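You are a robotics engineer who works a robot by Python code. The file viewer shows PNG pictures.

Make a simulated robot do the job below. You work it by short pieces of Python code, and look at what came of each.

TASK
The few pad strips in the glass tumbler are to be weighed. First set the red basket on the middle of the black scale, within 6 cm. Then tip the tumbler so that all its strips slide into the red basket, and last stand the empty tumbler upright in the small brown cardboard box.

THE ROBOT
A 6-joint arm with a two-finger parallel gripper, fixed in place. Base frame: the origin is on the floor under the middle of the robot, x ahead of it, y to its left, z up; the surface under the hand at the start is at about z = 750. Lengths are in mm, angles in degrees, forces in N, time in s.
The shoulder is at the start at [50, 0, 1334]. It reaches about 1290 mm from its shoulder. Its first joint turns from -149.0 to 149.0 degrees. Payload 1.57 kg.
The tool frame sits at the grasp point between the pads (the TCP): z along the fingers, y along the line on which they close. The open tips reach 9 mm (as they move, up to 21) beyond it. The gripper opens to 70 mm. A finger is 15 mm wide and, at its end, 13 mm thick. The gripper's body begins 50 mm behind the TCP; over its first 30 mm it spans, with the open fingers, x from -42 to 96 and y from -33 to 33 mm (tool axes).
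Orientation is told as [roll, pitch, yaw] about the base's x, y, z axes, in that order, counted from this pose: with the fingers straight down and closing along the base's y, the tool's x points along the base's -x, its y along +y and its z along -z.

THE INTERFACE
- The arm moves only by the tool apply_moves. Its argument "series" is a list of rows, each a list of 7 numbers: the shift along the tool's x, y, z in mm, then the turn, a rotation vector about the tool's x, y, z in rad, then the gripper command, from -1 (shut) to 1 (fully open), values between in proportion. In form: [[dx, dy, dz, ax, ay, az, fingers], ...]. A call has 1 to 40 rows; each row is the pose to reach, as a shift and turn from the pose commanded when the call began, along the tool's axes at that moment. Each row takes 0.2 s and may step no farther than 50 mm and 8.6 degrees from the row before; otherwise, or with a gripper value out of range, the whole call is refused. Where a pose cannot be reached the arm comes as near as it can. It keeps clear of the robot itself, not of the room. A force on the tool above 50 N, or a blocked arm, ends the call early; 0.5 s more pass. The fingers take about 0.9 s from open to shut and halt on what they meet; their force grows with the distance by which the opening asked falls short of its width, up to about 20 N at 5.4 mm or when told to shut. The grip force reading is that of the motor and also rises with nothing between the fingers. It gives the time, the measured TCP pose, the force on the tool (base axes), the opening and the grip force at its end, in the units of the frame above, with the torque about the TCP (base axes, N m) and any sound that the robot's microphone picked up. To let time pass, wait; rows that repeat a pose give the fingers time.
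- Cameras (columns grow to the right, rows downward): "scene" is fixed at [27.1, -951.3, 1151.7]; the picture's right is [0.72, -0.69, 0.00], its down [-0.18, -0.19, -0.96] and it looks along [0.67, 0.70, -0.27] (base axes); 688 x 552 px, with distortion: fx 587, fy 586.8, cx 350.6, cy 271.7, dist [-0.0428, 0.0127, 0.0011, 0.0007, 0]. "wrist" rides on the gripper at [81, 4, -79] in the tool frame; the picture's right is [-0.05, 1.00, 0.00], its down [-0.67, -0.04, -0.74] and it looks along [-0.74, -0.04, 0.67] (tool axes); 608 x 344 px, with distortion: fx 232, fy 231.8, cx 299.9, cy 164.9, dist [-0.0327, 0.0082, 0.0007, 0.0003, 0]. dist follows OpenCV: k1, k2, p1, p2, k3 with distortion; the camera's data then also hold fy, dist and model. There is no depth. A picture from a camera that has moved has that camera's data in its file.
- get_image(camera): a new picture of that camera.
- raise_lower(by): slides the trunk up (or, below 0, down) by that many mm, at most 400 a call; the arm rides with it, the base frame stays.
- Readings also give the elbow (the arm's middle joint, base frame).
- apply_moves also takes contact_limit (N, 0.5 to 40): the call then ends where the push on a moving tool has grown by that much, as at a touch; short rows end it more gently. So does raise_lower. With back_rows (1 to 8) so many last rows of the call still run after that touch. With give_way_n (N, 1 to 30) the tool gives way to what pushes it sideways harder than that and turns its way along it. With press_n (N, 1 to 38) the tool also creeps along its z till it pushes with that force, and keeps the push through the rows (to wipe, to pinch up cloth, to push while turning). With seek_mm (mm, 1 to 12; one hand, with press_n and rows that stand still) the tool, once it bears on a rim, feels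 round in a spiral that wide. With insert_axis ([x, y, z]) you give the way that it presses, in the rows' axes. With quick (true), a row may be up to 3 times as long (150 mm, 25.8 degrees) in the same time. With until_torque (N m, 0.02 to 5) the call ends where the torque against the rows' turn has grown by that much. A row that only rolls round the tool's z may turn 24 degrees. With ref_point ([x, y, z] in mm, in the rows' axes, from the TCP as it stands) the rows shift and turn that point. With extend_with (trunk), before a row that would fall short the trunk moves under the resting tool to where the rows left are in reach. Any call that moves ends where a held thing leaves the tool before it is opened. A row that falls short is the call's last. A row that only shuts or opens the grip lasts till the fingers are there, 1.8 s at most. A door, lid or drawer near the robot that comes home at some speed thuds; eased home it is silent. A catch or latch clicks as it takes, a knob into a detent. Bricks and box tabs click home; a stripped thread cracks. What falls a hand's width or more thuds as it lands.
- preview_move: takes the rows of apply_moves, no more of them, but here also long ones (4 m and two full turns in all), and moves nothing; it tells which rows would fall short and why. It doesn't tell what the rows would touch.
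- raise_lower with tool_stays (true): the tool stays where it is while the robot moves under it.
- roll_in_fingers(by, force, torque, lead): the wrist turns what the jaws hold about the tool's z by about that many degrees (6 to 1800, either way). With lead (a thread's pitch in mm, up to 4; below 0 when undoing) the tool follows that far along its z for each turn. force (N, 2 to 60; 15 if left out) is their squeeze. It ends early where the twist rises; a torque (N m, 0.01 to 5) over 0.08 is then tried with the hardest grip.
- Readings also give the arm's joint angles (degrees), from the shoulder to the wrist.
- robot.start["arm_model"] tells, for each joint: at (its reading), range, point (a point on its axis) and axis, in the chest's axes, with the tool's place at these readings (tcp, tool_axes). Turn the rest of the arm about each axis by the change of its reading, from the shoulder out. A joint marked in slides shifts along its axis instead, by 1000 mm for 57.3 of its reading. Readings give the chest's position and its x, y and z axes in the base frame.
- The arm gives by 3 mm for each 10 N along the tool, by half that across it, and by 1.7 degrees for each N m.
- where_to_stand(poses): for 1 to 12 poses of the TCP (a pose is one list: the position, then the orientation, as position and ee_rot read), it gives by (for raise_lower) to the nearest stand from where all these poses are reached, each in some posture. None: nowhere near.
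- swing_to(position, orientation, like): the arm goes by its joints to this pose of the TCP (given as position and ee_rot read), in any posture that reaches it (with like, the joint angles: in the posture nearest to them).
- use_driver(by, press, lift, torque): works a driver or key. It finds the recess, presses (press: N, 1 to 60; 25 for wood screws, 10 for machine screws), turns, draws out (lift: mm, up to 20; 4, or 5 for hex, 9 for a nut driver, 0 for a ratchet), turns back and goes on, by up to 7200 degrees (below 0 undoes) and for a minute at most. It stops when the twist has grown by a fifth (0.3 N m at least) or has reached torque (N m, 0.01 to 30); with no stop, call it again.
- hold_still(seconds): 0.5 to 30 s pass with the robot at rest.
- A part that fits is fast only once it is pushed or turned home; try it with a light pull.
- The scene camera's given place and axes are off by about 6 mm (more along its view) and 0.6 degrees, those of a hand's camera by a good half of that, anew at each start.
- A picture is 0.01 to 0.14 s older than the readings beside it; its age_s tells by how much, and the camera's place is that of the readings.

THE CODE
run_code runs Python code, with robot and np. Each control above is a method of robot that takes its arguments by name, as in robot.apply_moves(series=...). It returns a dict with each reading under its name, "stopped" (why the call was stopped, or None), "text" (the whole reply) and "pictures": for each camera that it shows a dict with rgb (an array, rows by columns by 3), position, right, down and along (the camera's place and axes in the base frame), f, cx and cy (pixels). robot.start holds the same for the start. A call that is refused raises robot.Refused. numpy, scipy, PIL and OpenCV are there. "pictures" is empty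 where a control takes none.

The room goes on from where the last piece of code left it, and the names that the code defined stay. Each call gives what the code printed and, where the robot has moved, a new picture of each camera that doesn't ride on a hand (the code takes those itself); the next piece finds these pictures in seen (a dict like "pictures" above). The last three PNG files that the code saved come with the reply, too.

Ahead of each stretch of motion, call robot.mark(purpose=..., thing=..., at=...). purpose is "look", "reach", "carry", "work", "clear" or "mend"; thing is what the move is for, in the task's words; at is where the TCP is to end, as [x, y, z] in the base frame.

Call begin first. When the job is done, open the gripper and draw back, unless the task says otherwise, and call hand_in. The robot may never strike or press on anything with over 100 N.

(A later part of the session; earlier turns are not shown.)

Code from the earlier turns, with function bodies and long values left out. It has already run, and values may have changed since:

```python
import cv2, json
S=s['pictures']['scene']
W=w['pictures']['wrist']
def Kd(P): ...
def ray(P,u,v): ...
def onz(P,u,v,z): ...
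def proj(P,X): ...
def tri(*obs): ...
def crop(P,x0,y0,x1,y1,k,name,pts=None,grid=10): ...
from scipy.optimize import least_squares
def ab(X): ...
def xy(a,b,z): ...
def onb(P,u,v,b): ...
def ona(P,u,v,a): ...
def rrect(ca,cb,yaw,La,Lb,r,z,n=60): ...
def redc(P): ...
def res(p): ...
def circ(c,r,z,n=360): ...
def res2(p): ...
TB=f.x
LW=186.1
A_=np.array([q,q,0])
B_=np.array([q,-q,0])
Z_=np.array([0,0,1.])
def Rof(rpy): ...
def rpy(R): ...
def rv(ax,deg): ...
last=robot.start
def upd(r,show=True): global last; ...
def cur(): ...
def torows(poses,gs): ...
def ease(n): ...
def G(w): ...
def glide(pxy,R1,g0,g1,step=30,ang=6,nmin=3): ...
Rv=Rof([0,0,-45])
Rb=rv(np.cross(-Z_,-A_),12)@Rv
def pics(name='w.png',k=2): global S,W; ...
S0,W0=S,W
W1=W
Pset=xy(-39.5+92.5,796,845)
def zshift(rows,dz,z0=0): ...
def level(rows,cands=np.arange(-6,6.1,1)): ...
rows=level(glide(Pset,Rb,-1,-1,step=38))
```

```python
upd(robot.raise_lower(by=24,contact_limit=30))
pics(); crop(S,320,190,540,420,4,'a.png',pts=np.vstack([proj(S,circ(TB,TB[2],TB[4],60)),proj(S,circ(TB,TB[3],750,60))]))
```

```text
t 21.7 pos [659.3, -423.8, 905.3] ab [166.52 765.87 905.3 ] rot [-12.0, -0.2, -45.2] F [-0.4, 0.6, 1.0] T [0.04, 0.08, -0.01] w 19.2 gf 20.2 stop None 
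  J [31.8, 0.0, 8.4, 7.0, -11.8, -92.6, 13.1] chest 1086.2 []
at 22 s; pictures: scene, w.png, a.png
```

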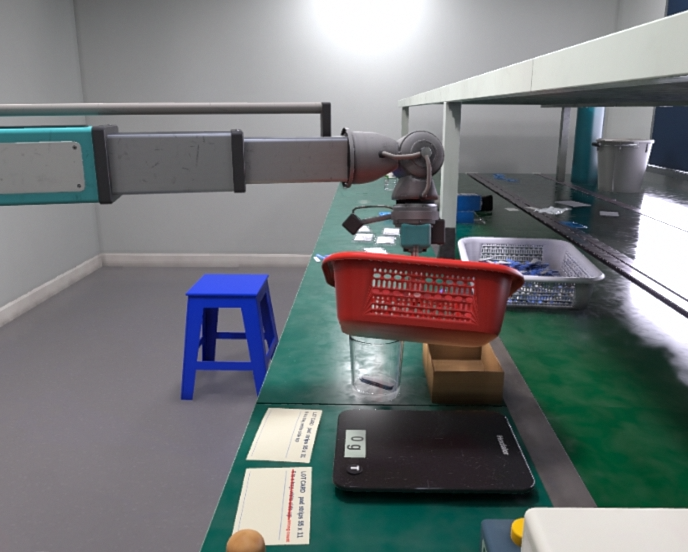

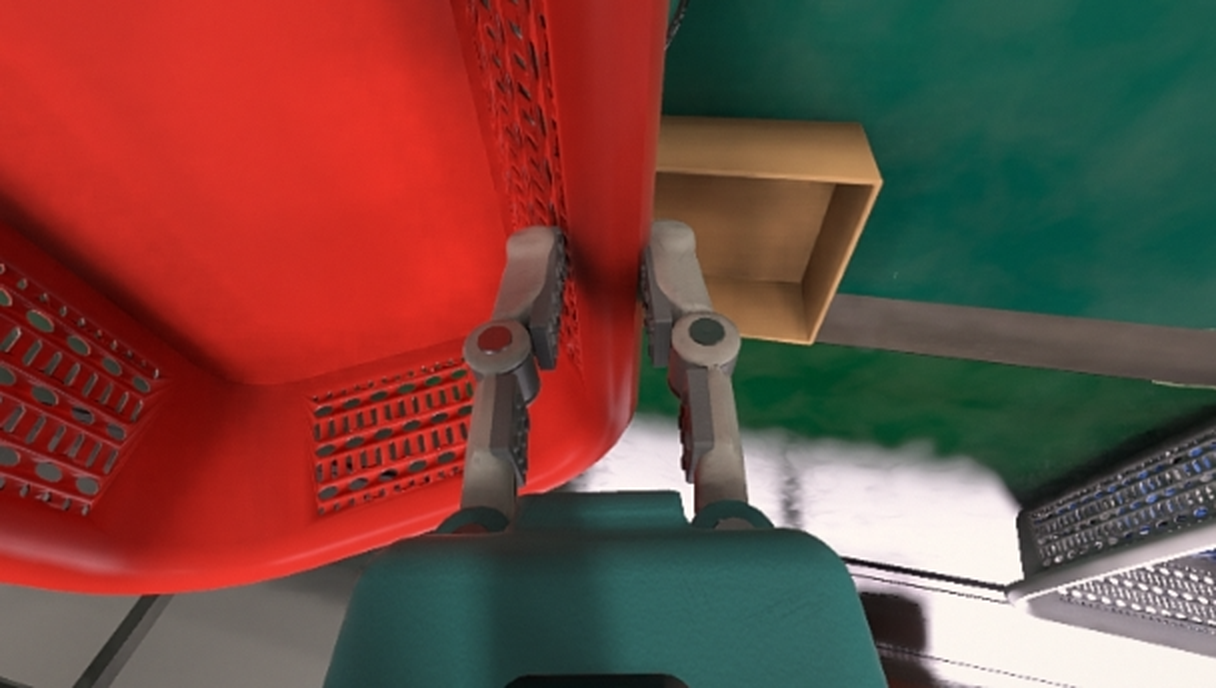

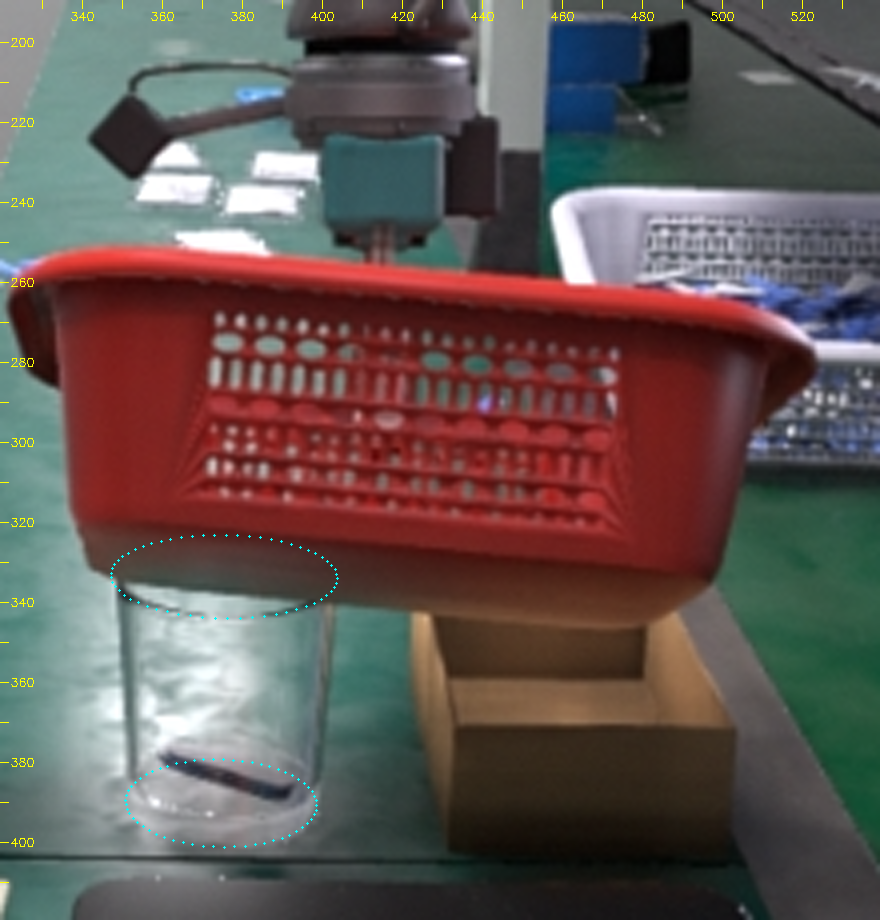

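```python
upd(robot.raise_lower(by=45,contact_limit=30))
pics(); crop(S,310,160,540,420,4,'a.png',pts=np.vstack([proj(S,circ(TB,TB[2],TB[4],60)),proj(S,circ(TB,TB[3],750,60))]))
```

```text
t 25.2 pos [660.3, -424.6, 950.8] ab [166.67 767.14 950.8 ] rot [-11.9, -0.3, -45.2] F [-0.4, 0.4, -1.8] T [0.07, -0.07, -0.02] w 16.7 gf 20.4 stop None 
  J [31.9, 0.0, 8.4, 7.0, -11.6, -92.4, 13.1] chest 1132.3 []
at 25 s; pictures: scene, w.png, a.png
```

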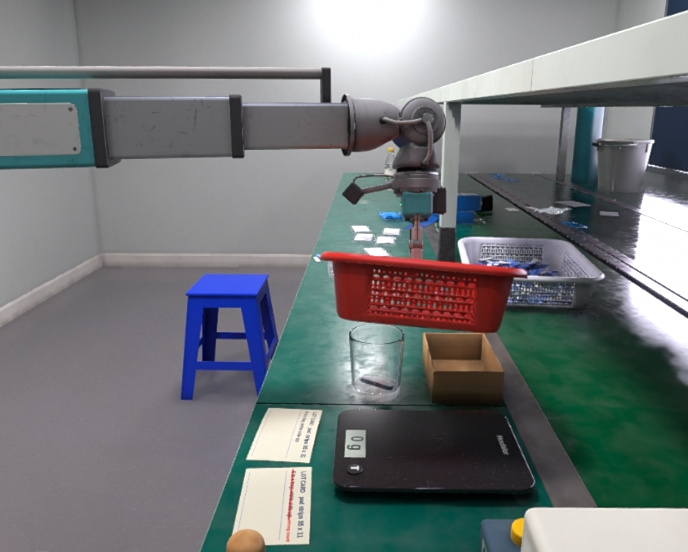

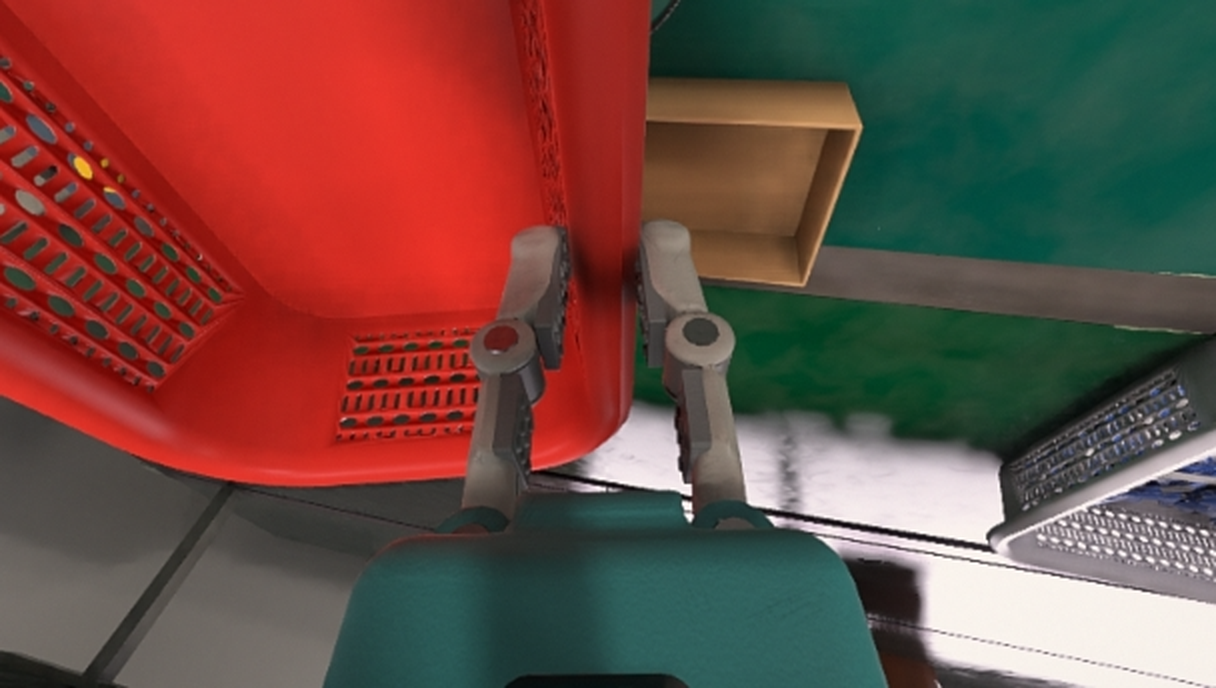

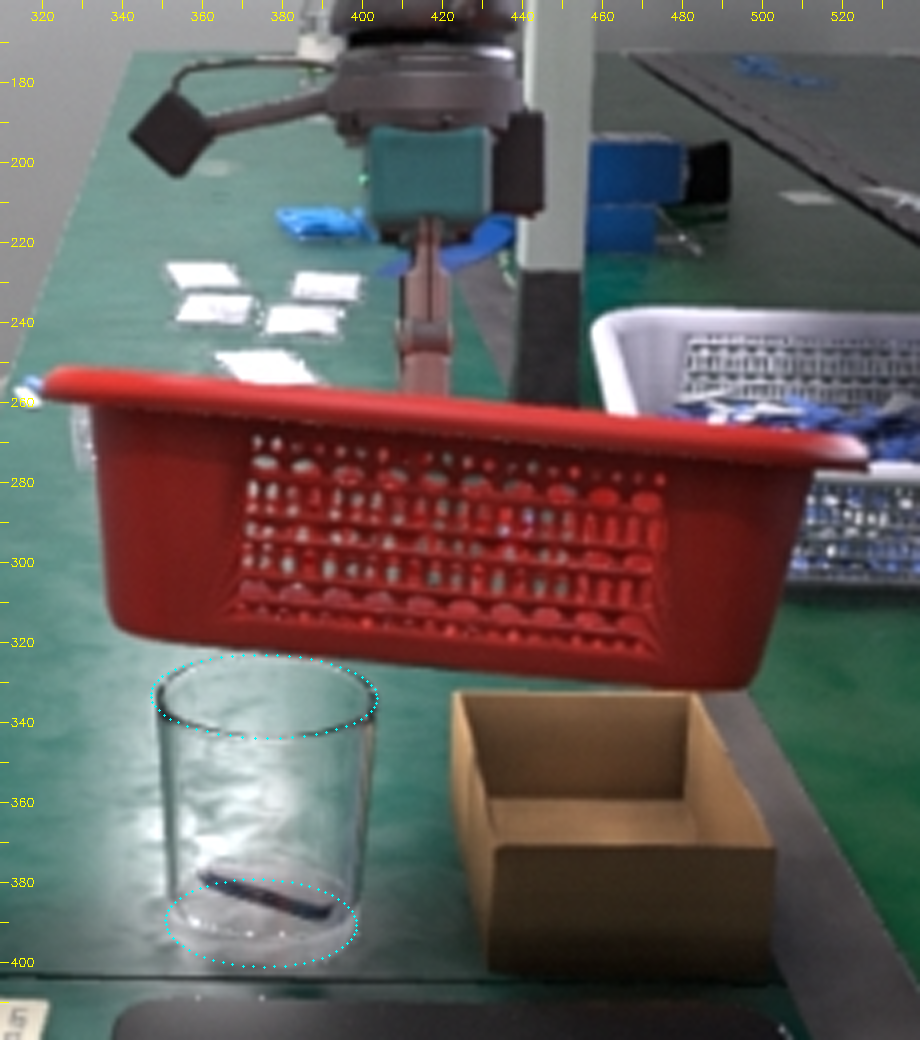

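```python
def band(rows,c=np.arange(-8,8.1,1)):
    return ''.join('o' if 'every row' in robot.preview_move(series=zshift(rows,float(dz)))['text'] else '.' for dz in c)
p,R=cur()
for da,db in [(0,0),(-110,0),(-110,30),(0,30),(0,70),(0,-60),(-110,-60),(200,-60)]:
    rows=glide(p+da*A_+db*B_,R,-1,-1); print(da,db,band(rows))
```

```text
0 0 ......oooooo.....
-110 0 .......ooooo.....
-110 30 .......ooooo.....
0 30 ......ooooo......
0 70 ......ooooo......
0 -60 ......ooooo......
-110 -60 ......ooooo......
200 -60 .......ooooo.....
at 25 s; pictures: scene
```

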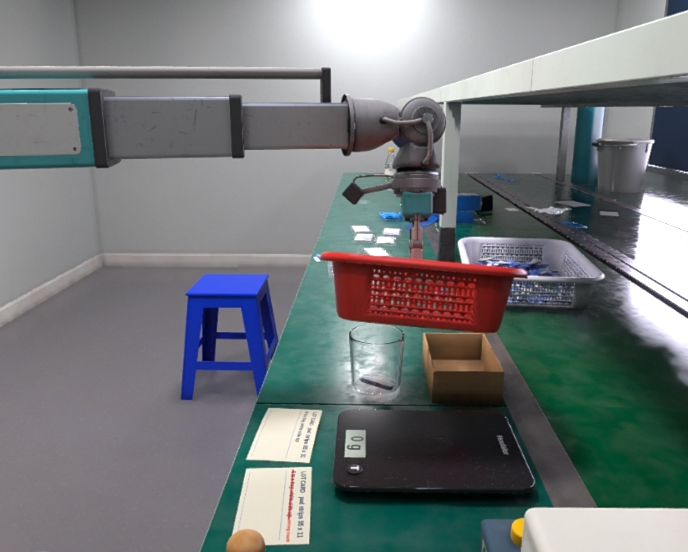

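```python
from scipy.spatial import ConvexHull
def ring(La,Lb,r,z): 
    X=rrect(0,0,0,La,Lb,r,z,n=12); return X
def bmodel(m):
    La,Lb,r,H,h,la,lb,r2=m
    return np.vstack([ring(La,Lb,r,H-h),ring(La-4,Lb-4,r-2,H-h*.4),ring(La-14,Lb-14,r-7,H),ring(la,lb,r2,0)])
def und(P,c):
    K,d=Kd(P); return cv2.undistortPoints(np.array(c,float)[:,None],K,d)[:,0]*P['f']
def sil(P,X,cu):
    Y=X-P['position']; z=Y@P['along']; k=z>8
    u=np.stack([Y@P['right'],Y@P['down']],1)[k]/z[k,None]*P['f']
    e=ConvexHull(u).equations; return (cu@e[:,:2].T+e[:,2]).max(1)
def cont(P,cond,st=8):
    c=redc(P); c=c[cond(c[:,0],c[:,1])][::st]; return und(P,c)
obs0=[(S0,cont(S0,lambda u,v:~((u>343)&(u<408)&(v>318)))),(W0,cont(W0,lambda u,v:v>2)),(W1,cont(W1,lambda u,v:(v>3)&(u>3)&~((u>185)&(u<285)),16))]
def rs(x):
    X=bmodel(x[:8])@rv(Z_,x[10]).T+xy(x[8],x[9],750); return np.concatenate([sil(P,X,c) for P,c in obs0])
f=least_squares(rs,[198,246,50,80,8,144,195,35,411,685,0],loss='soft_l1');print(f.x,np.abs(f.fun).mean()); BM=f.x[:8]
def fitb(obs,x0):
    def r2(x):
        X=bmodel(BM)@(rv(B_,x[3])@rv(A_,x[4])@rv(Z_,x[5])).T+xy(*x[:3]); return np.concatenate([sil(P,X,c) for P,c in obs])
    f=least_squares(r2,x0,loss='soft_l1');print('basket',f.x,np.abs(f.fun).mean()); x=f.x
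    return x,xy(*x[:3]),rv(B_,x[3])@rv(A_,x[4])@rv(Z_,x[5])
def held(): return [(S,cont(S,lambda u,v:u>0)),(W,cont(W,lambda u,v:(v>3)&(u>3)&((u<225)|(v<100)),16))]
xb,cb,Rbk=fitb(held(),[60,765,895,-14,5,0])
```

```text
[202.46 248.23  60.76  85.82  13.33 104.62 104.57   0.   410.1  685.01
  -0.86] 8.527005849628736
Traceback (most recent call last):
  File "code18", line 25, in <module>
    xb,cb,Rbk=fitb(held(),[60,765,895,-14,5,0])
              ~~~~^^^^^^^^^^^^^^^^^^^^^^^^^^^^^
  File "code18", line 22, in fitb
    f=least_squares(r2,x0,loss='soft_l1');print('basket',f.x,np.abs(f.fun).mean()); x=f.x
  File "code18", line 21, in r2
    X=bmodel(BM)@(rv(B_,x[3])@rv(A_,x[4])@rv(Z_,x[5])).T+xy(*x[:3]); return np.concatenate([sil(P,X,c) for P,c in obs])
                                                                                            ~~~^^^^^^^
  File "code18", line 12, in sil
    e=ConvexHull(u).equations; return (cu@e[:,:2].T+e[:,2]).max(1)
      ~~~~~~~~~~^^^
ValueError: No points given
at 25 s; pictures: none, as the robot has not moved
```

```python
def redc(P):
    im=cv2.resize(P['rgb'],None,fx=4,fy=4,interpolation=cv2.INTER_CUBIC).astype(float)
    m=((im[...,0]>1.75*im[...,1]+4)&(im[...,0]>1.6*im[...,2])).astype(np.uint8)
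    m=cv2.morphologyEx(m,cv2.MORPH_OPEN,np.ones((5,5),np.uint8))
    c=max(cv2.findContours(m,cv2.RETR_EXTERNAL,cv2.CHAIN_APPROX_NONE)[0],key=cv2.contourArea)[:,0]
    return (c+.5)/4-.5
obs0=[(S0,cont(S0,lambda u,v:~((u>343)&(u<408)&(v>318)))),(W0,cont(W0,lambda u,v:(v>2)&(u>170))),(W1,cont(W1,lambda u,v:(v>3)&(u>3)&~((u>185)&(u<285)),16))]
x0=np.array([198,246,50,80,8,144,195,35,411,685,0.]);d=np.array([15,15,15,8,6,20,20,15,10,10,3])
f=least_squares(rs,x0,loss='soft_l1',bounds=(x0-d,x0+d));print(f.x,np.abs(f.fun).mean()); BM=f.x[:8]
def fitb(obs,x0):
    x0=np.array(x0,float);d=np.array([30,30,30,12,12,12])
    def r2(x):
        X=bmodel(BM)@(rv(B_,x[3])@rv(A_,x[4])@rv(Z_,x[5])).T+xy(*x[:3]); return np.concatenate([sil(P,X,c) for P,c in obs])
    f=least_squares(r2,x0,loss='soft_l1',bounds=(x0-d,x0+d));print('basket',f.x,np.abs(f.fun).mean()); x=f.x
    return x,xy(*x[:3]),rv(B_,x[3])@rv(A_,x[4])@rv(Z_,x[5])
xb,cb,Rbk=fitb(held(),[60,765,895,-14,5,0])
X=bmodel(BM)@Rbk.T+cb
crop(S,310,220,540,360,5,'a.png',pts=proj(S,X)[::2]); k=(X-W['position'])@W['along']>40; crop(W,0,0,608,344,2,'w.png',pts=np.clip(proj(W,X[k]),-999,999),grid=20)
print('lowest',X[:,2].min())
```

```text
[201.51 244.65  55.14  81.63  12.15 127.75 175.24  20.   410.41 688.03
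  -0.31] 2.9832742147172566
basket [ 60.76 760.25 888.77 -13.74   3.36  -1.31] 5.755080587517192
lowest 869.9410316461357
at 25 s; pictures: a.png, w.png
```

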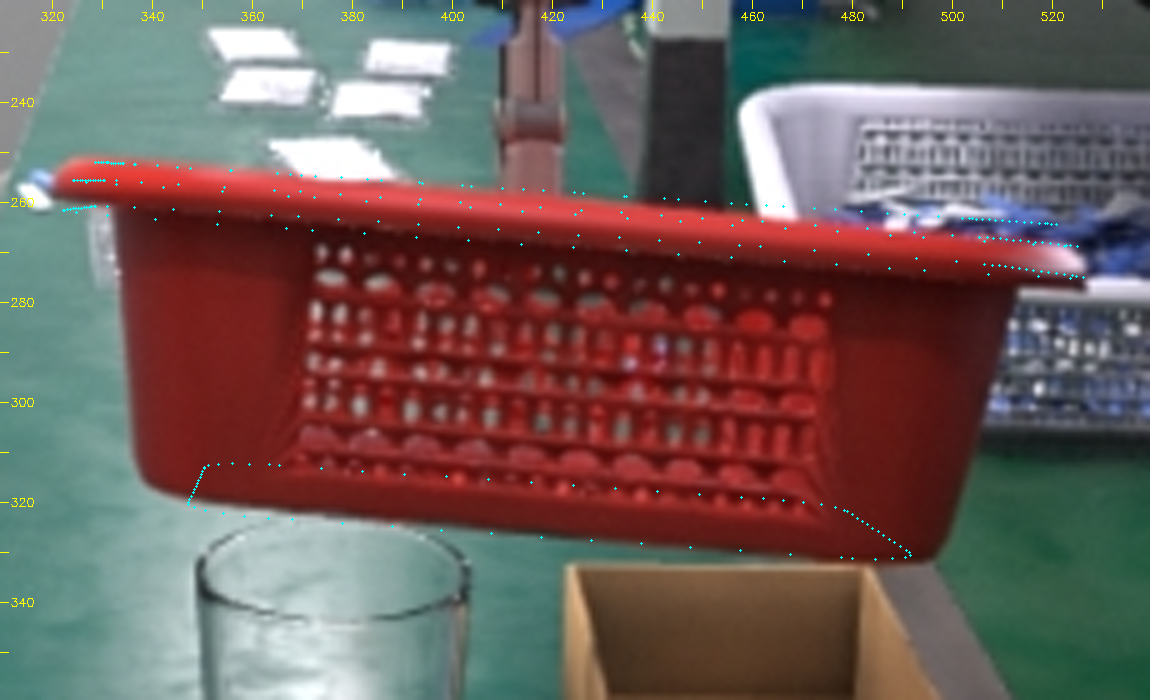

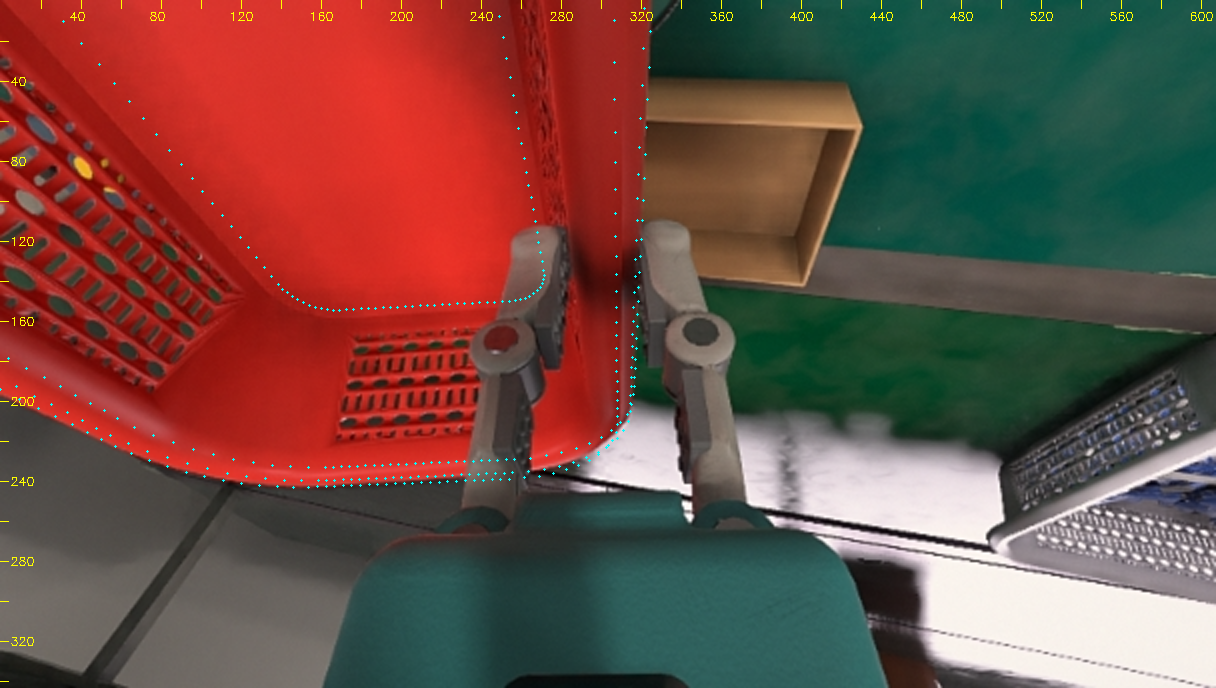

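```python
def go(rows,**kw):
    r=upd(robot.apply_moves(series=rows,**kw))
    if r['stopped'] or 'out of reach' in r['text'] or 'short' in r['text']: raise RuntimeError('move did not finish')
    return r
p,R=cur(); Rbk=rv(B_,-13.7)@rv(A_,4.4)
Rb2=Rbk.T@R; off=Rbk.T@(cb-p); print(ab(off),rpy(Rb2))
Pset=xy(-40,795,770)-off
rows=level(glide(Pset,Rb2,-1,-1,step=24,ang=3))
robot.mark(purpose='carry',thing='red basket',at=[float(v) for v in Pset])
go(rows)
pics()
BM=np.array([199,246,55,80,9,144,195,32])
xb,cb,Rbk=fitb(held(),[-40,795,861,0,0,0])
crop(S,310,230,620,530,3,'a.png',pts=proj(S,bmodel(BM)+xy(-40,795,861))[::3])
```

```text
[-88.2   -0.32 -85.63] [  1.82  -4.64 -45.27]
ok dz [np.float64(-2.0), np.float64(-1.0), np.float64(0.0), np.float64(1.0), np.float64(2.0)]
t 27.7 pos [596.6, -528.6, 948.8] ab [ 48.08 795.64 948.8 ] rot [1.5, -4.3, -45.5] F [0.0, -0.5, -0.4] T [0.06, -0.09, 0.0] w 16.7 gf 20.0 stop None 
  J [44.4, 0.0, 8.3, 7.0, 1.4, -85.7, 1.0] chest 1133.4 ["joints allow a turn about the tool's z of: [170.0, -170.0]"]
basket [-43.57 791.98 863.94  -3.88   0.33  -0.23] 4.894980873212614
at 28 s; pictures: scene, w.png, a.png
```

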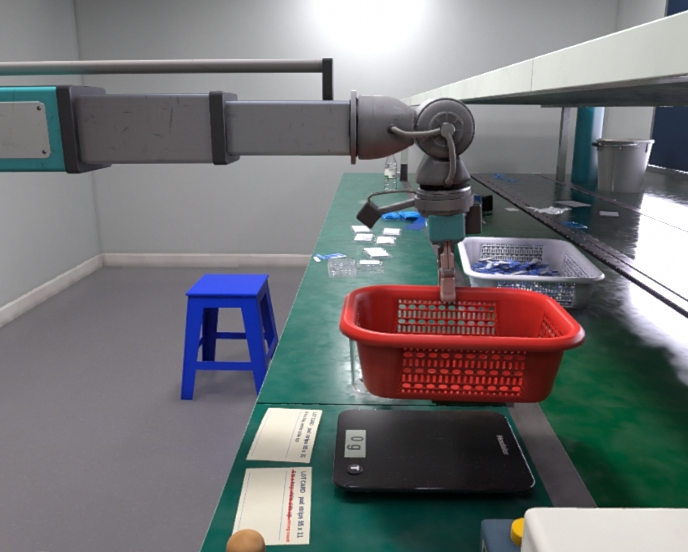

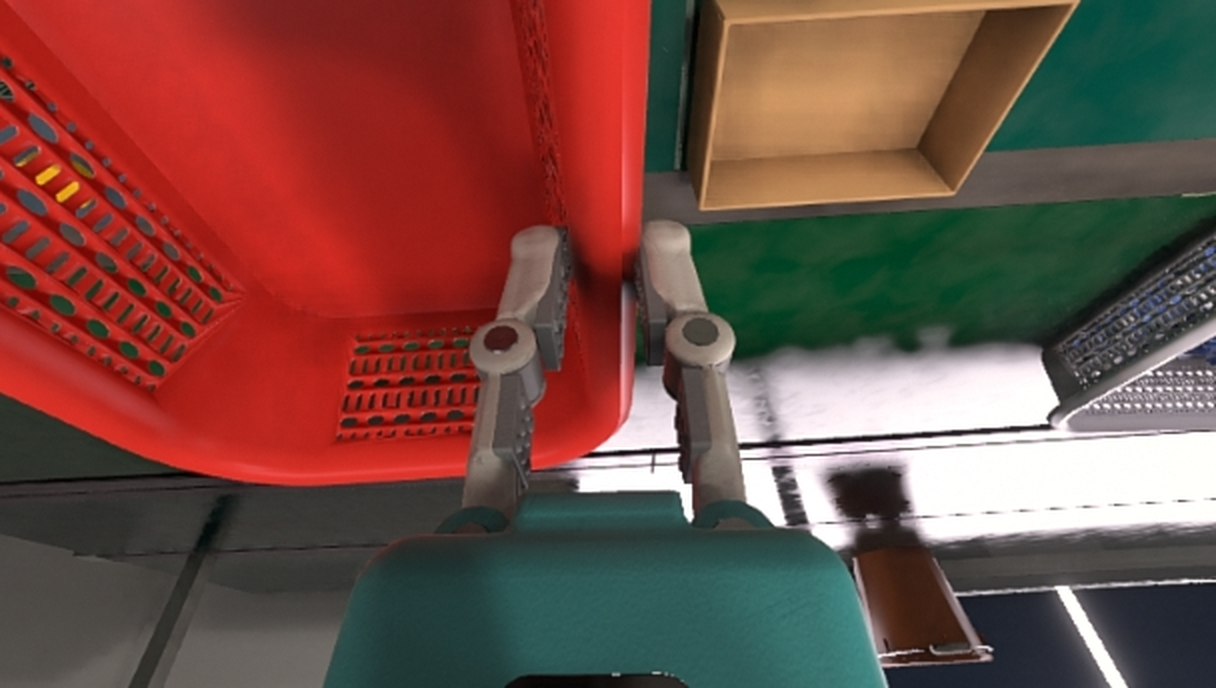

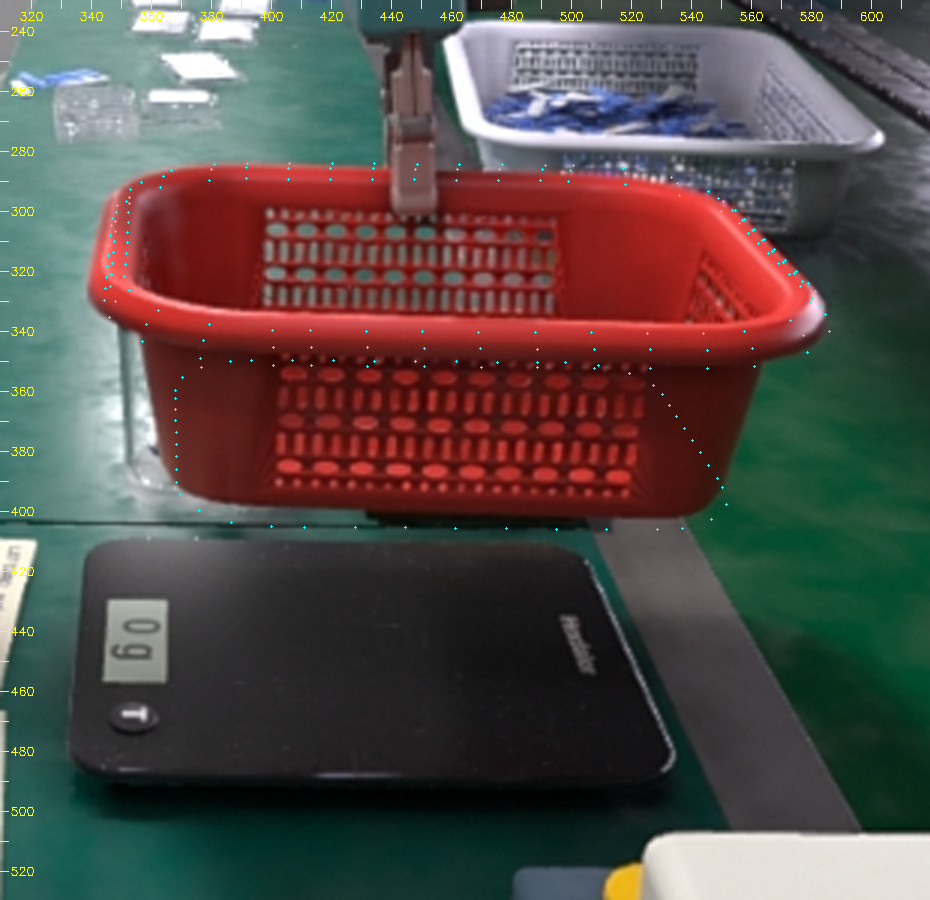

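```python
upd(robot.raise_lower(by=-72))
upd(robot.raise_lower(by=-30,contact_limit=3))
pics(); crop(S,310,290,620,530,4,'a.png',pts=proj(S,bmodel(BM)+xy(-42,793,770))[::3])
```

```text
t 29.1 pos [596.7, -526.9, 876.2] ab [ 49.36 794.51 876.2 ] rot [1.6, -4.6, -45.4] F [0.4, 0.8, -0.7] T [0.07, -0.12, 0.02] w 16.7 gf 19.8 stop None 
  J [44.4, 0.0, 8.2, 6.9, 1.5, -85.3, 0.9] chest 1060.8 []
t 31.2 pos [596.2, -526.2, 854.6] ab [ 49.5  793.66 854.6 ] rot [1.7, -4.6, -45.4] F [0.2, 0.1, -1.5] T [0.06, -0.04, 0.01] w 16.7 gf 20.0 stop the force on the tool changed by as much as was asked; the commanded pose is now the measured one 
  J [44.3, 0.0, 8.2, 6.9, 1.6, -85.3, 1.0] chest 1040.3 []
at 31 s; pictures: scene, w.png, a.png
```

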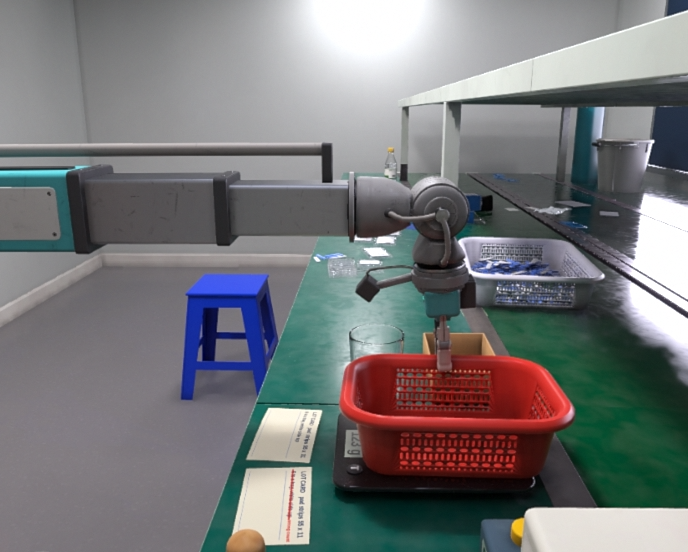

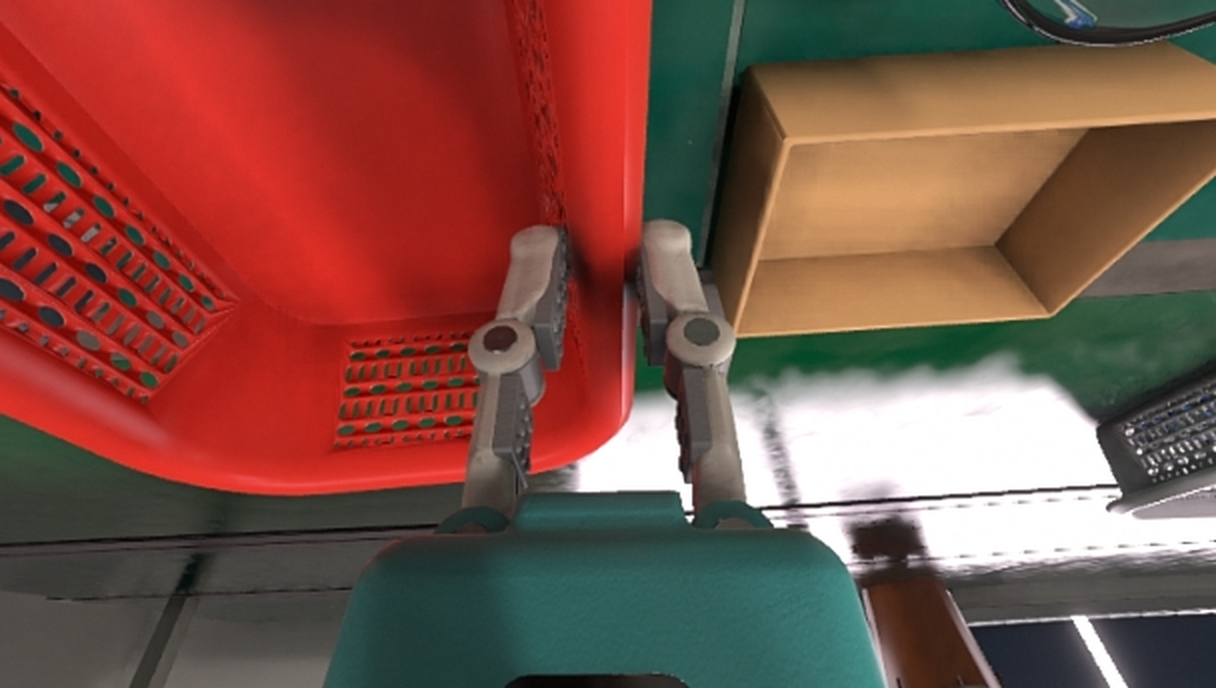

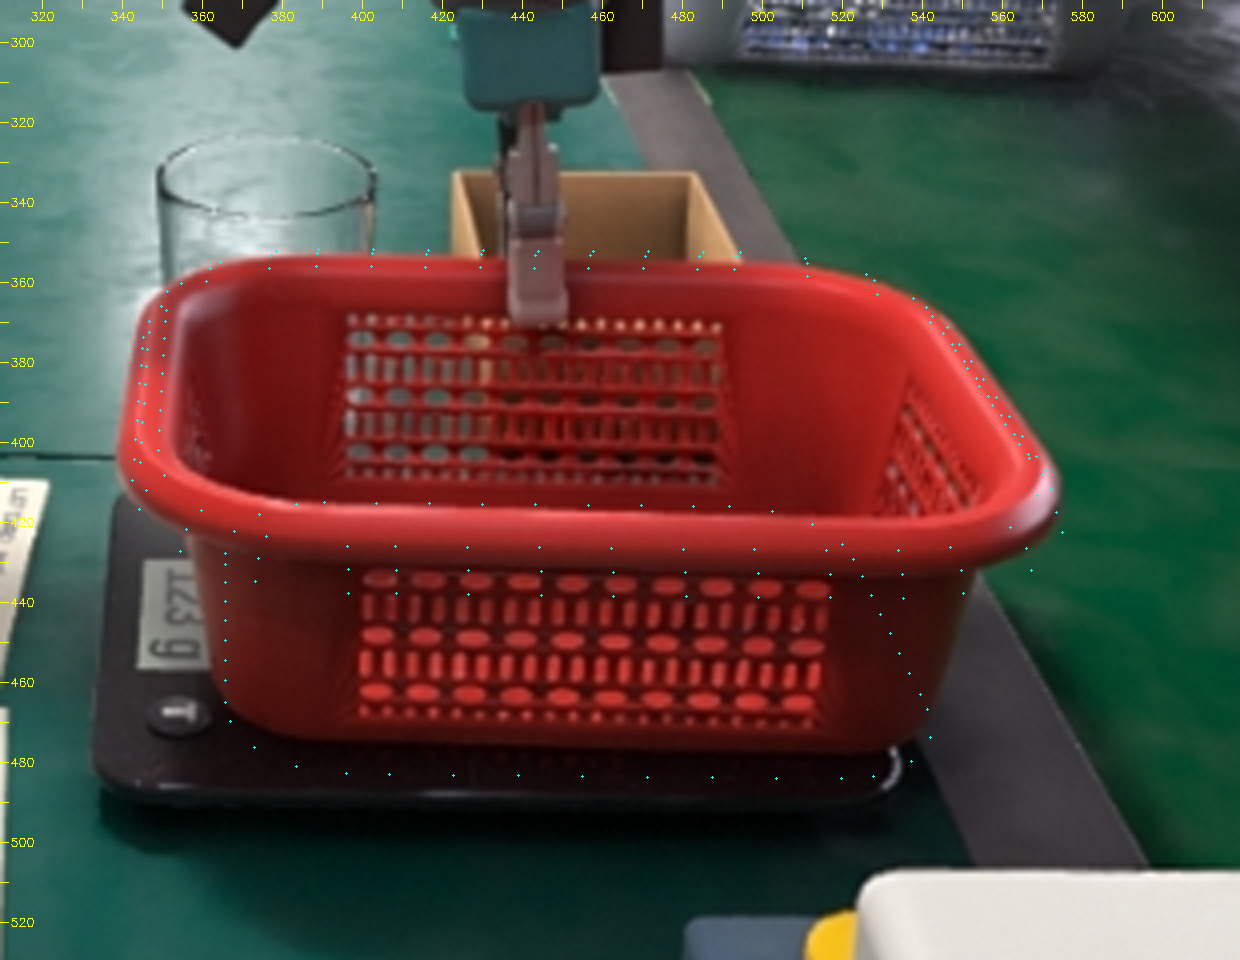

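```python
p,R=cur()
robot.mark(purpose='clear',thing='red basket',at=[float(p[0]),float(p[1]),892])
go([[0,0,0,0,0,0,G(24)],[0,0,0,0,0,0,G(38)]])
upd(robot.raise_lower(by=892-last['position'][2]))
pics(); crop(S,310,290,620,530,4,'a.png',pts=proj(S,bmodel(BM)+xy(-42,793,770))[::3])
```

```text
t 32.4 pos [596.6, -527.1, 854.0] ab [ 49.14 794.58 854.  ] rot [1.7, -4.6, -45.4] F [0.2, -0.7, -0.2] T [0.0, 0.0, 0.01] w 38.1 gf 0.1 stop None 
  J [44.3, 0.0, 8.2, 6.9, 1.6, -85.4, 1.0] chest 1040.0 ['mean force: [-0.21, 0.06, -0.29]', "joints allow a turn about the tool's z of: [170.0, -170.0]"]
t 33.5 pos [596.9, -527.1, 891.3] ab [ 49.36 794.79 891.3 ] rot [1.7, -4.6, -45.4] F [0.4, 0.1, -0.7] T [-0.01, -0.02, 0.0] w 38.1 gf 0.0 stop None 
  J [44.3, 0.0, 8.2, 6.9, 1.6, -85.4, 1.0] chest 1078.3 []
at 33 s; pictures: scene, w.png, a.png
```

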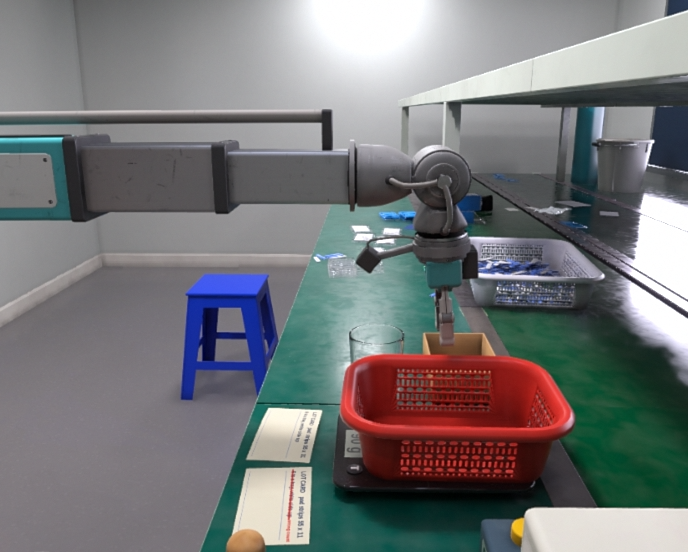

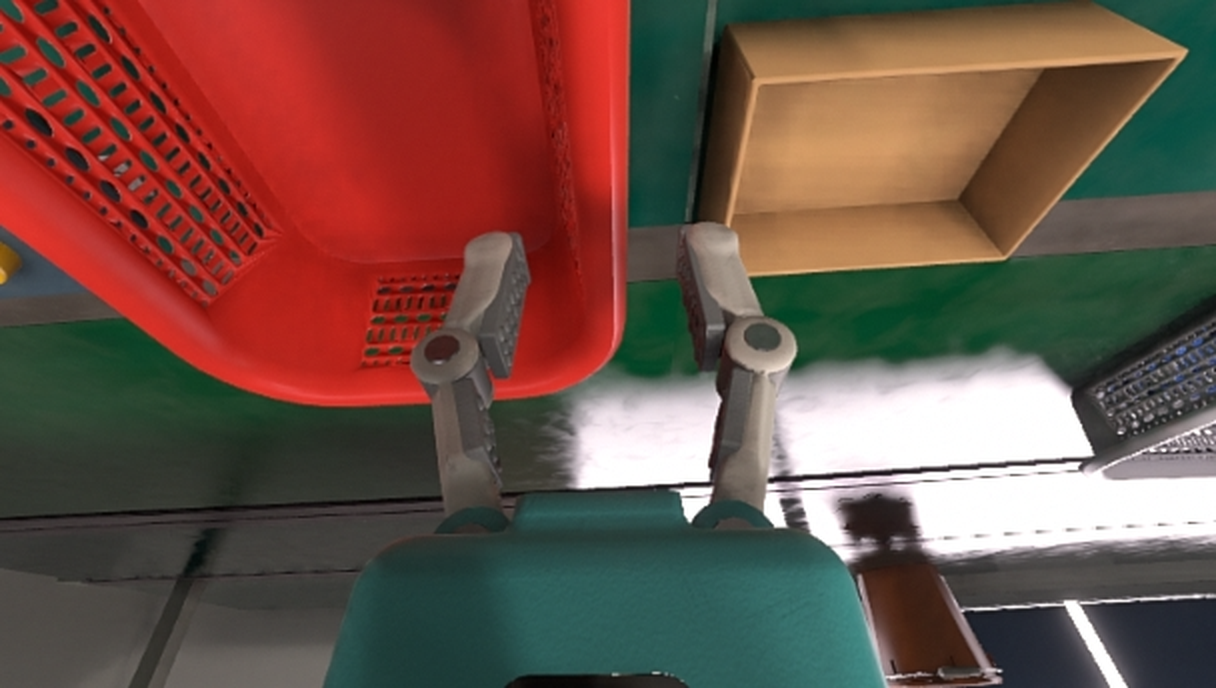

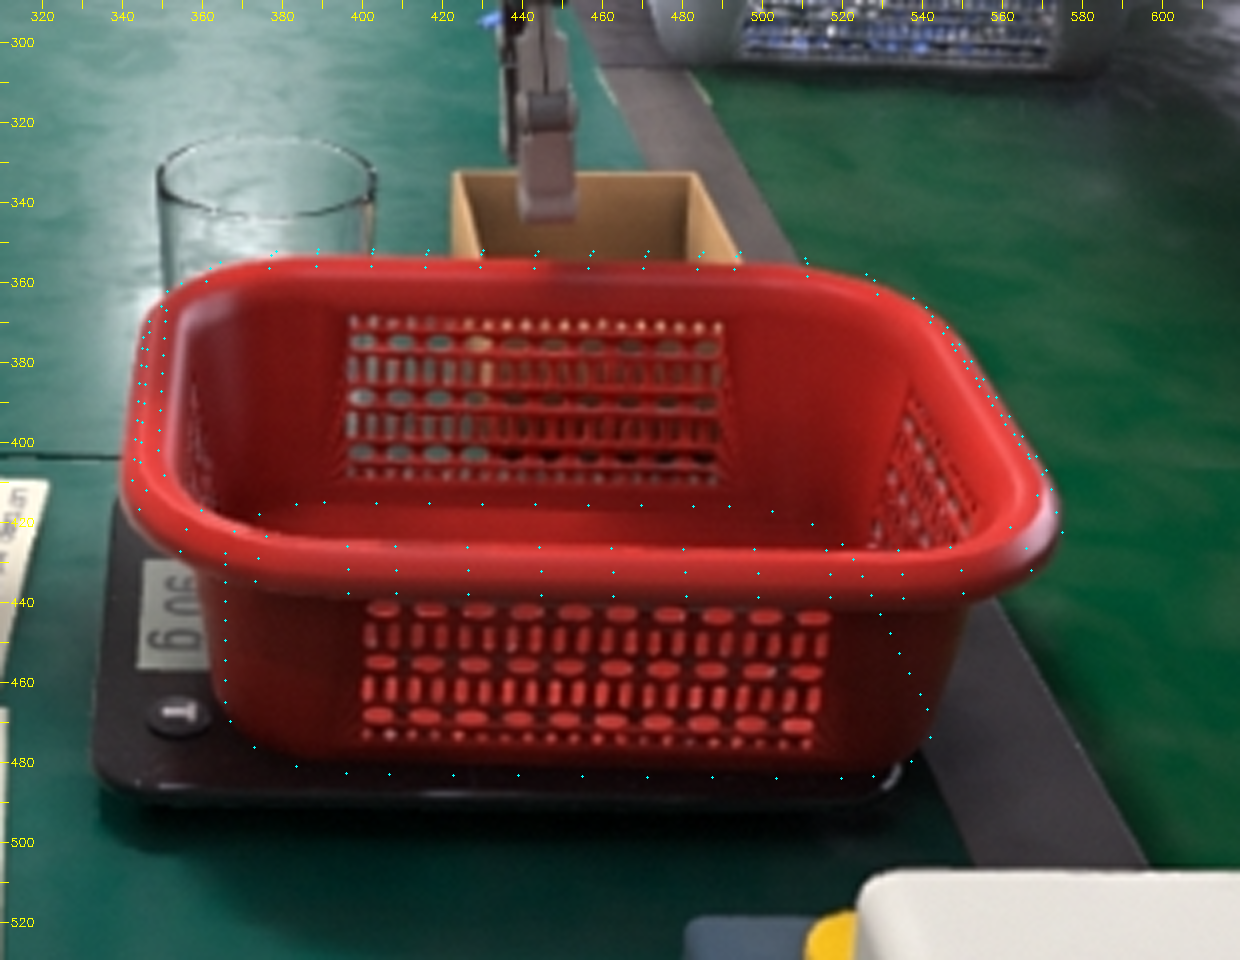

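```python
Wb=W;Sb=S
for uv in [(376,39),(593,25),(503,130)]: print('box',ab(onz(W,*uv,800)))
Rt=rv(np.cross(-Z_,A_),3)@Rv; print(ab(Rt[:,2]))
Pt=xy(103,710,828)
rows=level(glide(Pt,Rt,G(38),G(32),step=30))
robot.mark(purpose='reach',thing='glass tumbler',at=[float(v) for v in Pt])
go(rows)
pics(); crop(W,200,0,480,220,5,'w.png',pts=np.vstack([proj(W,circ(TB,TB[2],TB[4],60)),proj(W,circ(TB,TB[3],750,60)),proj(W,Pt)]))
```

```text
box [106.89 785.55 800.  ]
box [257.72 785.54 800.  ]
box [259.3  886.66 800.  ]
[ 0.05  0.   -1.  ]
ok dz [np.float64(-3.0), np.float64(-2.0), np.float64(-1.0), np.float64(0.0), np.float64(1.0)]
t 34.6 pos [583.2, -467.2, 891.3] ab [ 82.02 742.74 891.3 ] rot [2.2, -2.0, -45.3] F [-0.5, -0.2, 0.2] T [0.02, -0.01, 0.03] w 32.9 gf 0.0 stop None 
  J [41.7, 0.0, 7.0, 5.7, 2.1, -87.8, 3.4] chest 1078.3 ["out of reach, approached as far as the arm can: row 4 (row 4: the arm can't take that pose from this posture; short by 12.0 mm and 1.0 degrees)", "joints allow a turn about the tool's z of: [160.0, -170.0]"]
Traceback (most recent call last):
  File "code23", line 7, in <module>
    go(rows)
    ~~^^^^^^
  File "code20", line 3, in go
    if r['stopped'] or 'out of reach' in r['text'] or 'short' in r['text']: raise RuntimeError('move did not finish')
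                                                                            ^^^^^^^^^^^^^^^^^^^^^^^^^^^^^^^^^^^^^^^^^
RuntimeError: move did not finish
at 35 s; pictures: scene
```

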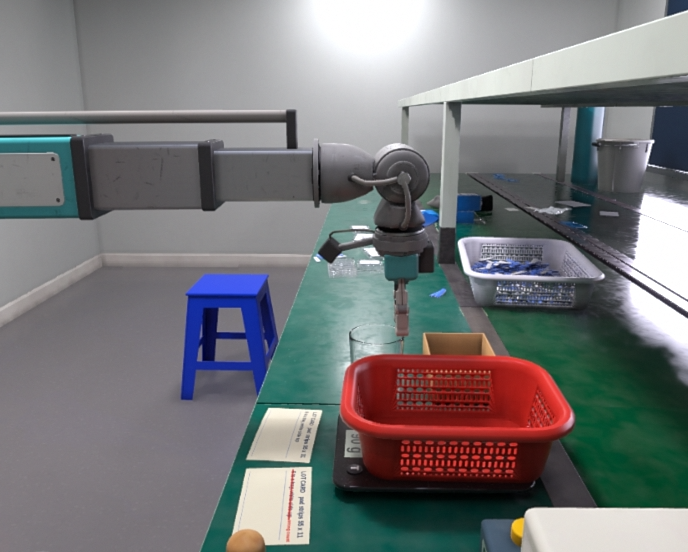

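```python
print(last['text'])
p,R=cur()
def lim(rows):
    ok=lambda dz:'every row' in robot.preview_move(series=zshift(rows,float(dz)))['text']
    c=[dz for dz in np.arange(-6,6.1,.5) if ok(dz)]
    return (min(c),max(c),len(c)) if c else None
for da,db in [(0,0),(21,-33),(200,0),(400,-50),(-200,0),(0,150),(0,-150)]:
    print(da,db,lim(glide(p+da*A_+db*B_,R,0,0)))
pics(); Wt0=W; crop(W,200,0,480,220,4,'w.png',pts=np.vstack([proj(W,circ(TB,TB[2],TB[4],60)),proj(W,circ(TB,TB[3],750,60)),proj(W,Pt)]))
```

```text
clock: 34.6
position: [583.2, -467.2, 891.3]
ee_rot: [2.2, -2.0, -45.3]
ft_force: [-0.5, -0.2, 0.2]
ft_torque: [0.02, -0.01, 0.03]
gripper_width: 32.9
grip_force: 0.0
joint angles: [41.7, 0.0, 7.0, 5.7, 2.1, -87.8, 3.4]
elbow: [501.3, -400.3, 1079.1]
out of reach, approached as far as the arm can: row 4 (row 4: the arm can't take that pose from this posture; short by 12.0 mm and 1.0 degrees)
joints allow a turn about the tool's z of: [160.0, -170.0]
trunk travel left (down, up): [-573.0, 397.0]
chest position: [-0.3, 0.7, 1078.3]
chest axes: [[1.0, 0.0, -0.0002], [0.0, 1.0, 0.0002], [0.0002, -0.0002, 1.0]]
0 0 (np.float64(-4.0), np.float64(1.5), 12)
21 -33 (np.float64(-3.5), np.float64(1.0), 10)
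200 0 (np.float64(-4.0), np.float64(0.0), 9)
400 -50 (np.float64(-6.0), np.float64(-4.0), 5)
-200 0 (np.float64(-2.5), np.float64(1.5), 9)
0 150 (np.float64(-2.5), np.float64(1.5), 9)
0 -150 (np.float64(-3.5), np.float64(0.5), 9)
at 35 s; pictures: scene, w.png
```

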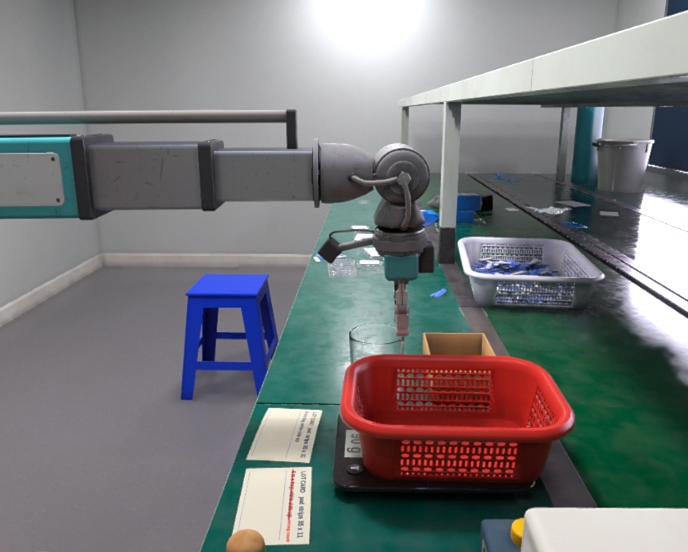

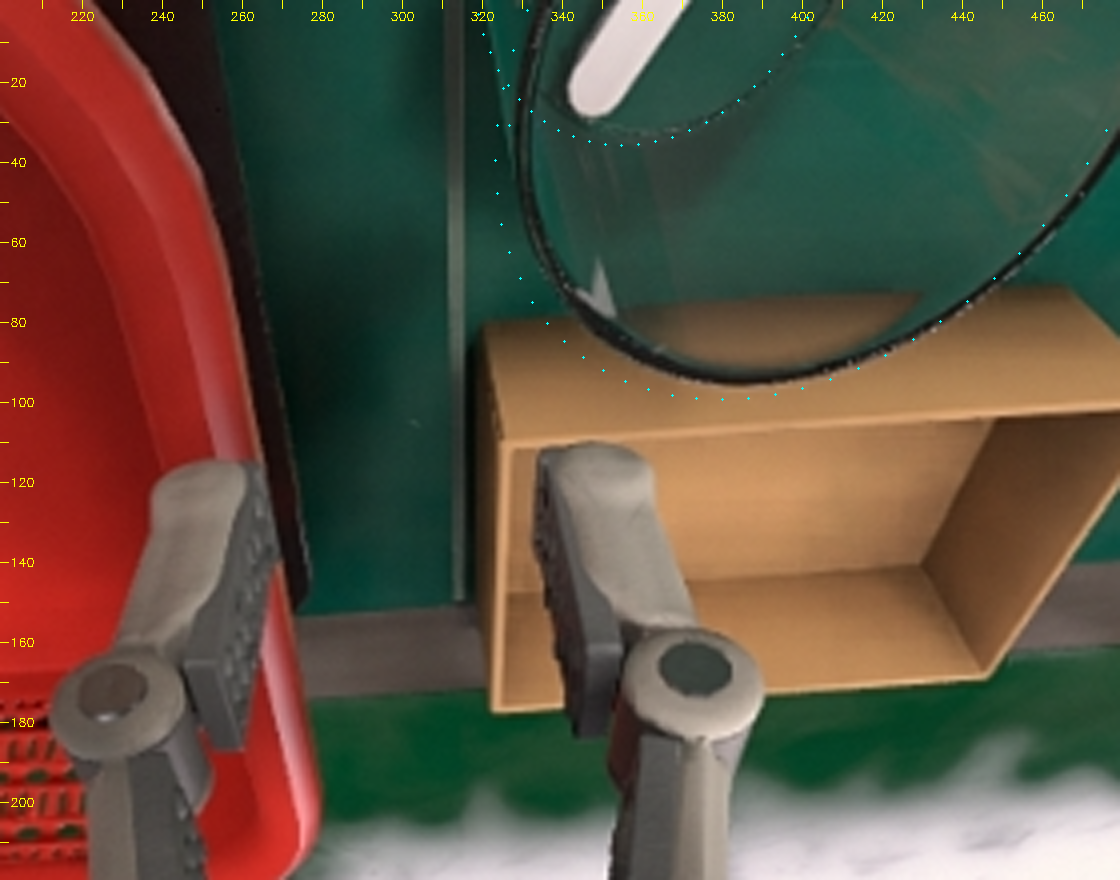

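```python
rimW=np.array([(328.3,40),(329.5,20),(333,0),(331,60),(342,77),(360,90),(385,96),(410,92),(440,78),(460,62),(479,38)])
def fitrim(P,pts,z):
    X=np.array([onz(P,u,v,z) for u,v in pts]); f=least_squares(lambda c:np.hypot(X[:,0]-c[0],X[:,1]-c[1])-c[2],[600,-402,40]); print(z,ab([*f.x[:2],z]),f.x[2],np.abs(f.fun).max()); return f.x
for z in (838,840,842): fitrim(Wt0,rimW,z)
print('box',[ (ab(x[0]),x[1]) for x in [tri((Wt0,324,110),(Wb,376,39),(S0,432.7,372)),tri((Wt0,446,169),(Wb,503,130),(W0,121.5,58.5),(W1,157,199.5))]])
c=fitrim(Wt0,rimW,841); ca,cb_,_=ab([c[0],c[1],0])
Pt=xy(ca-1-37.5,(cb_+709.5)/2,828); print(ab(Pt))
robot.mark(purpose='reach',thing='glass tumbler',at=[float(v) for v in Pt])
p,R=cur(); wz=(p-LW*R[:,2])[2]
try:
    upd(robot.swing_to(position=[float(Pt[0]),float(Pt[1]),float(wz+LW*Rt[2,2])],orientation=[float(v) for v in rpy(Rt)],like=last['joint angles']))
except robot.Refused as e: print('refused',e)
pics(); crop(W,200,0,480,220,4,'w.png',pts=np.vstack([proj(W,circ(c,c[2],841,60)),proj(W,Pt)]))
```

```text
838 [144.86 706.43 838.  ] 42.671950145093476 0.5957266288341572
840 [143.95 705.69 840.  ] 42.016467040667415 0.5865756826143169
842 [143.03 704.95 842.  ] 41.3609839359736 0.5774247361543559
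box [(array([107.46, 788.85, 795.41]), [array([ 1. , -0.5]), array([-1.6,  1.7]), array([-0.6, -0. ])]), (array([253.28, 883.01, 804.46]), [array([-0.6,  1.8]), array([-1.1,  0.8]), array([2.4, 0.2]), array([-1.5, -0.6])])]
841 [143.49 705.32 841.  ] 41.688725488662854 0.5820002094788066
[104.99 707.41 828.  ]
t 35.4 pos [573.9, -426.0, 892.0] ab [104.58 707.04 892.  ] rot [3.1, -0.2, -45.2] F [-0.2, -0.4, -0.1] T [0.01, -0.01, -0.04] w 32.9 gf 0.1 stop None 
  J [40.0, 0.0, 6.2, 4.9, 3.1, -89.5, 5.3] chest 1078.3 []
at 35 s; pictures: scene, w.png
```

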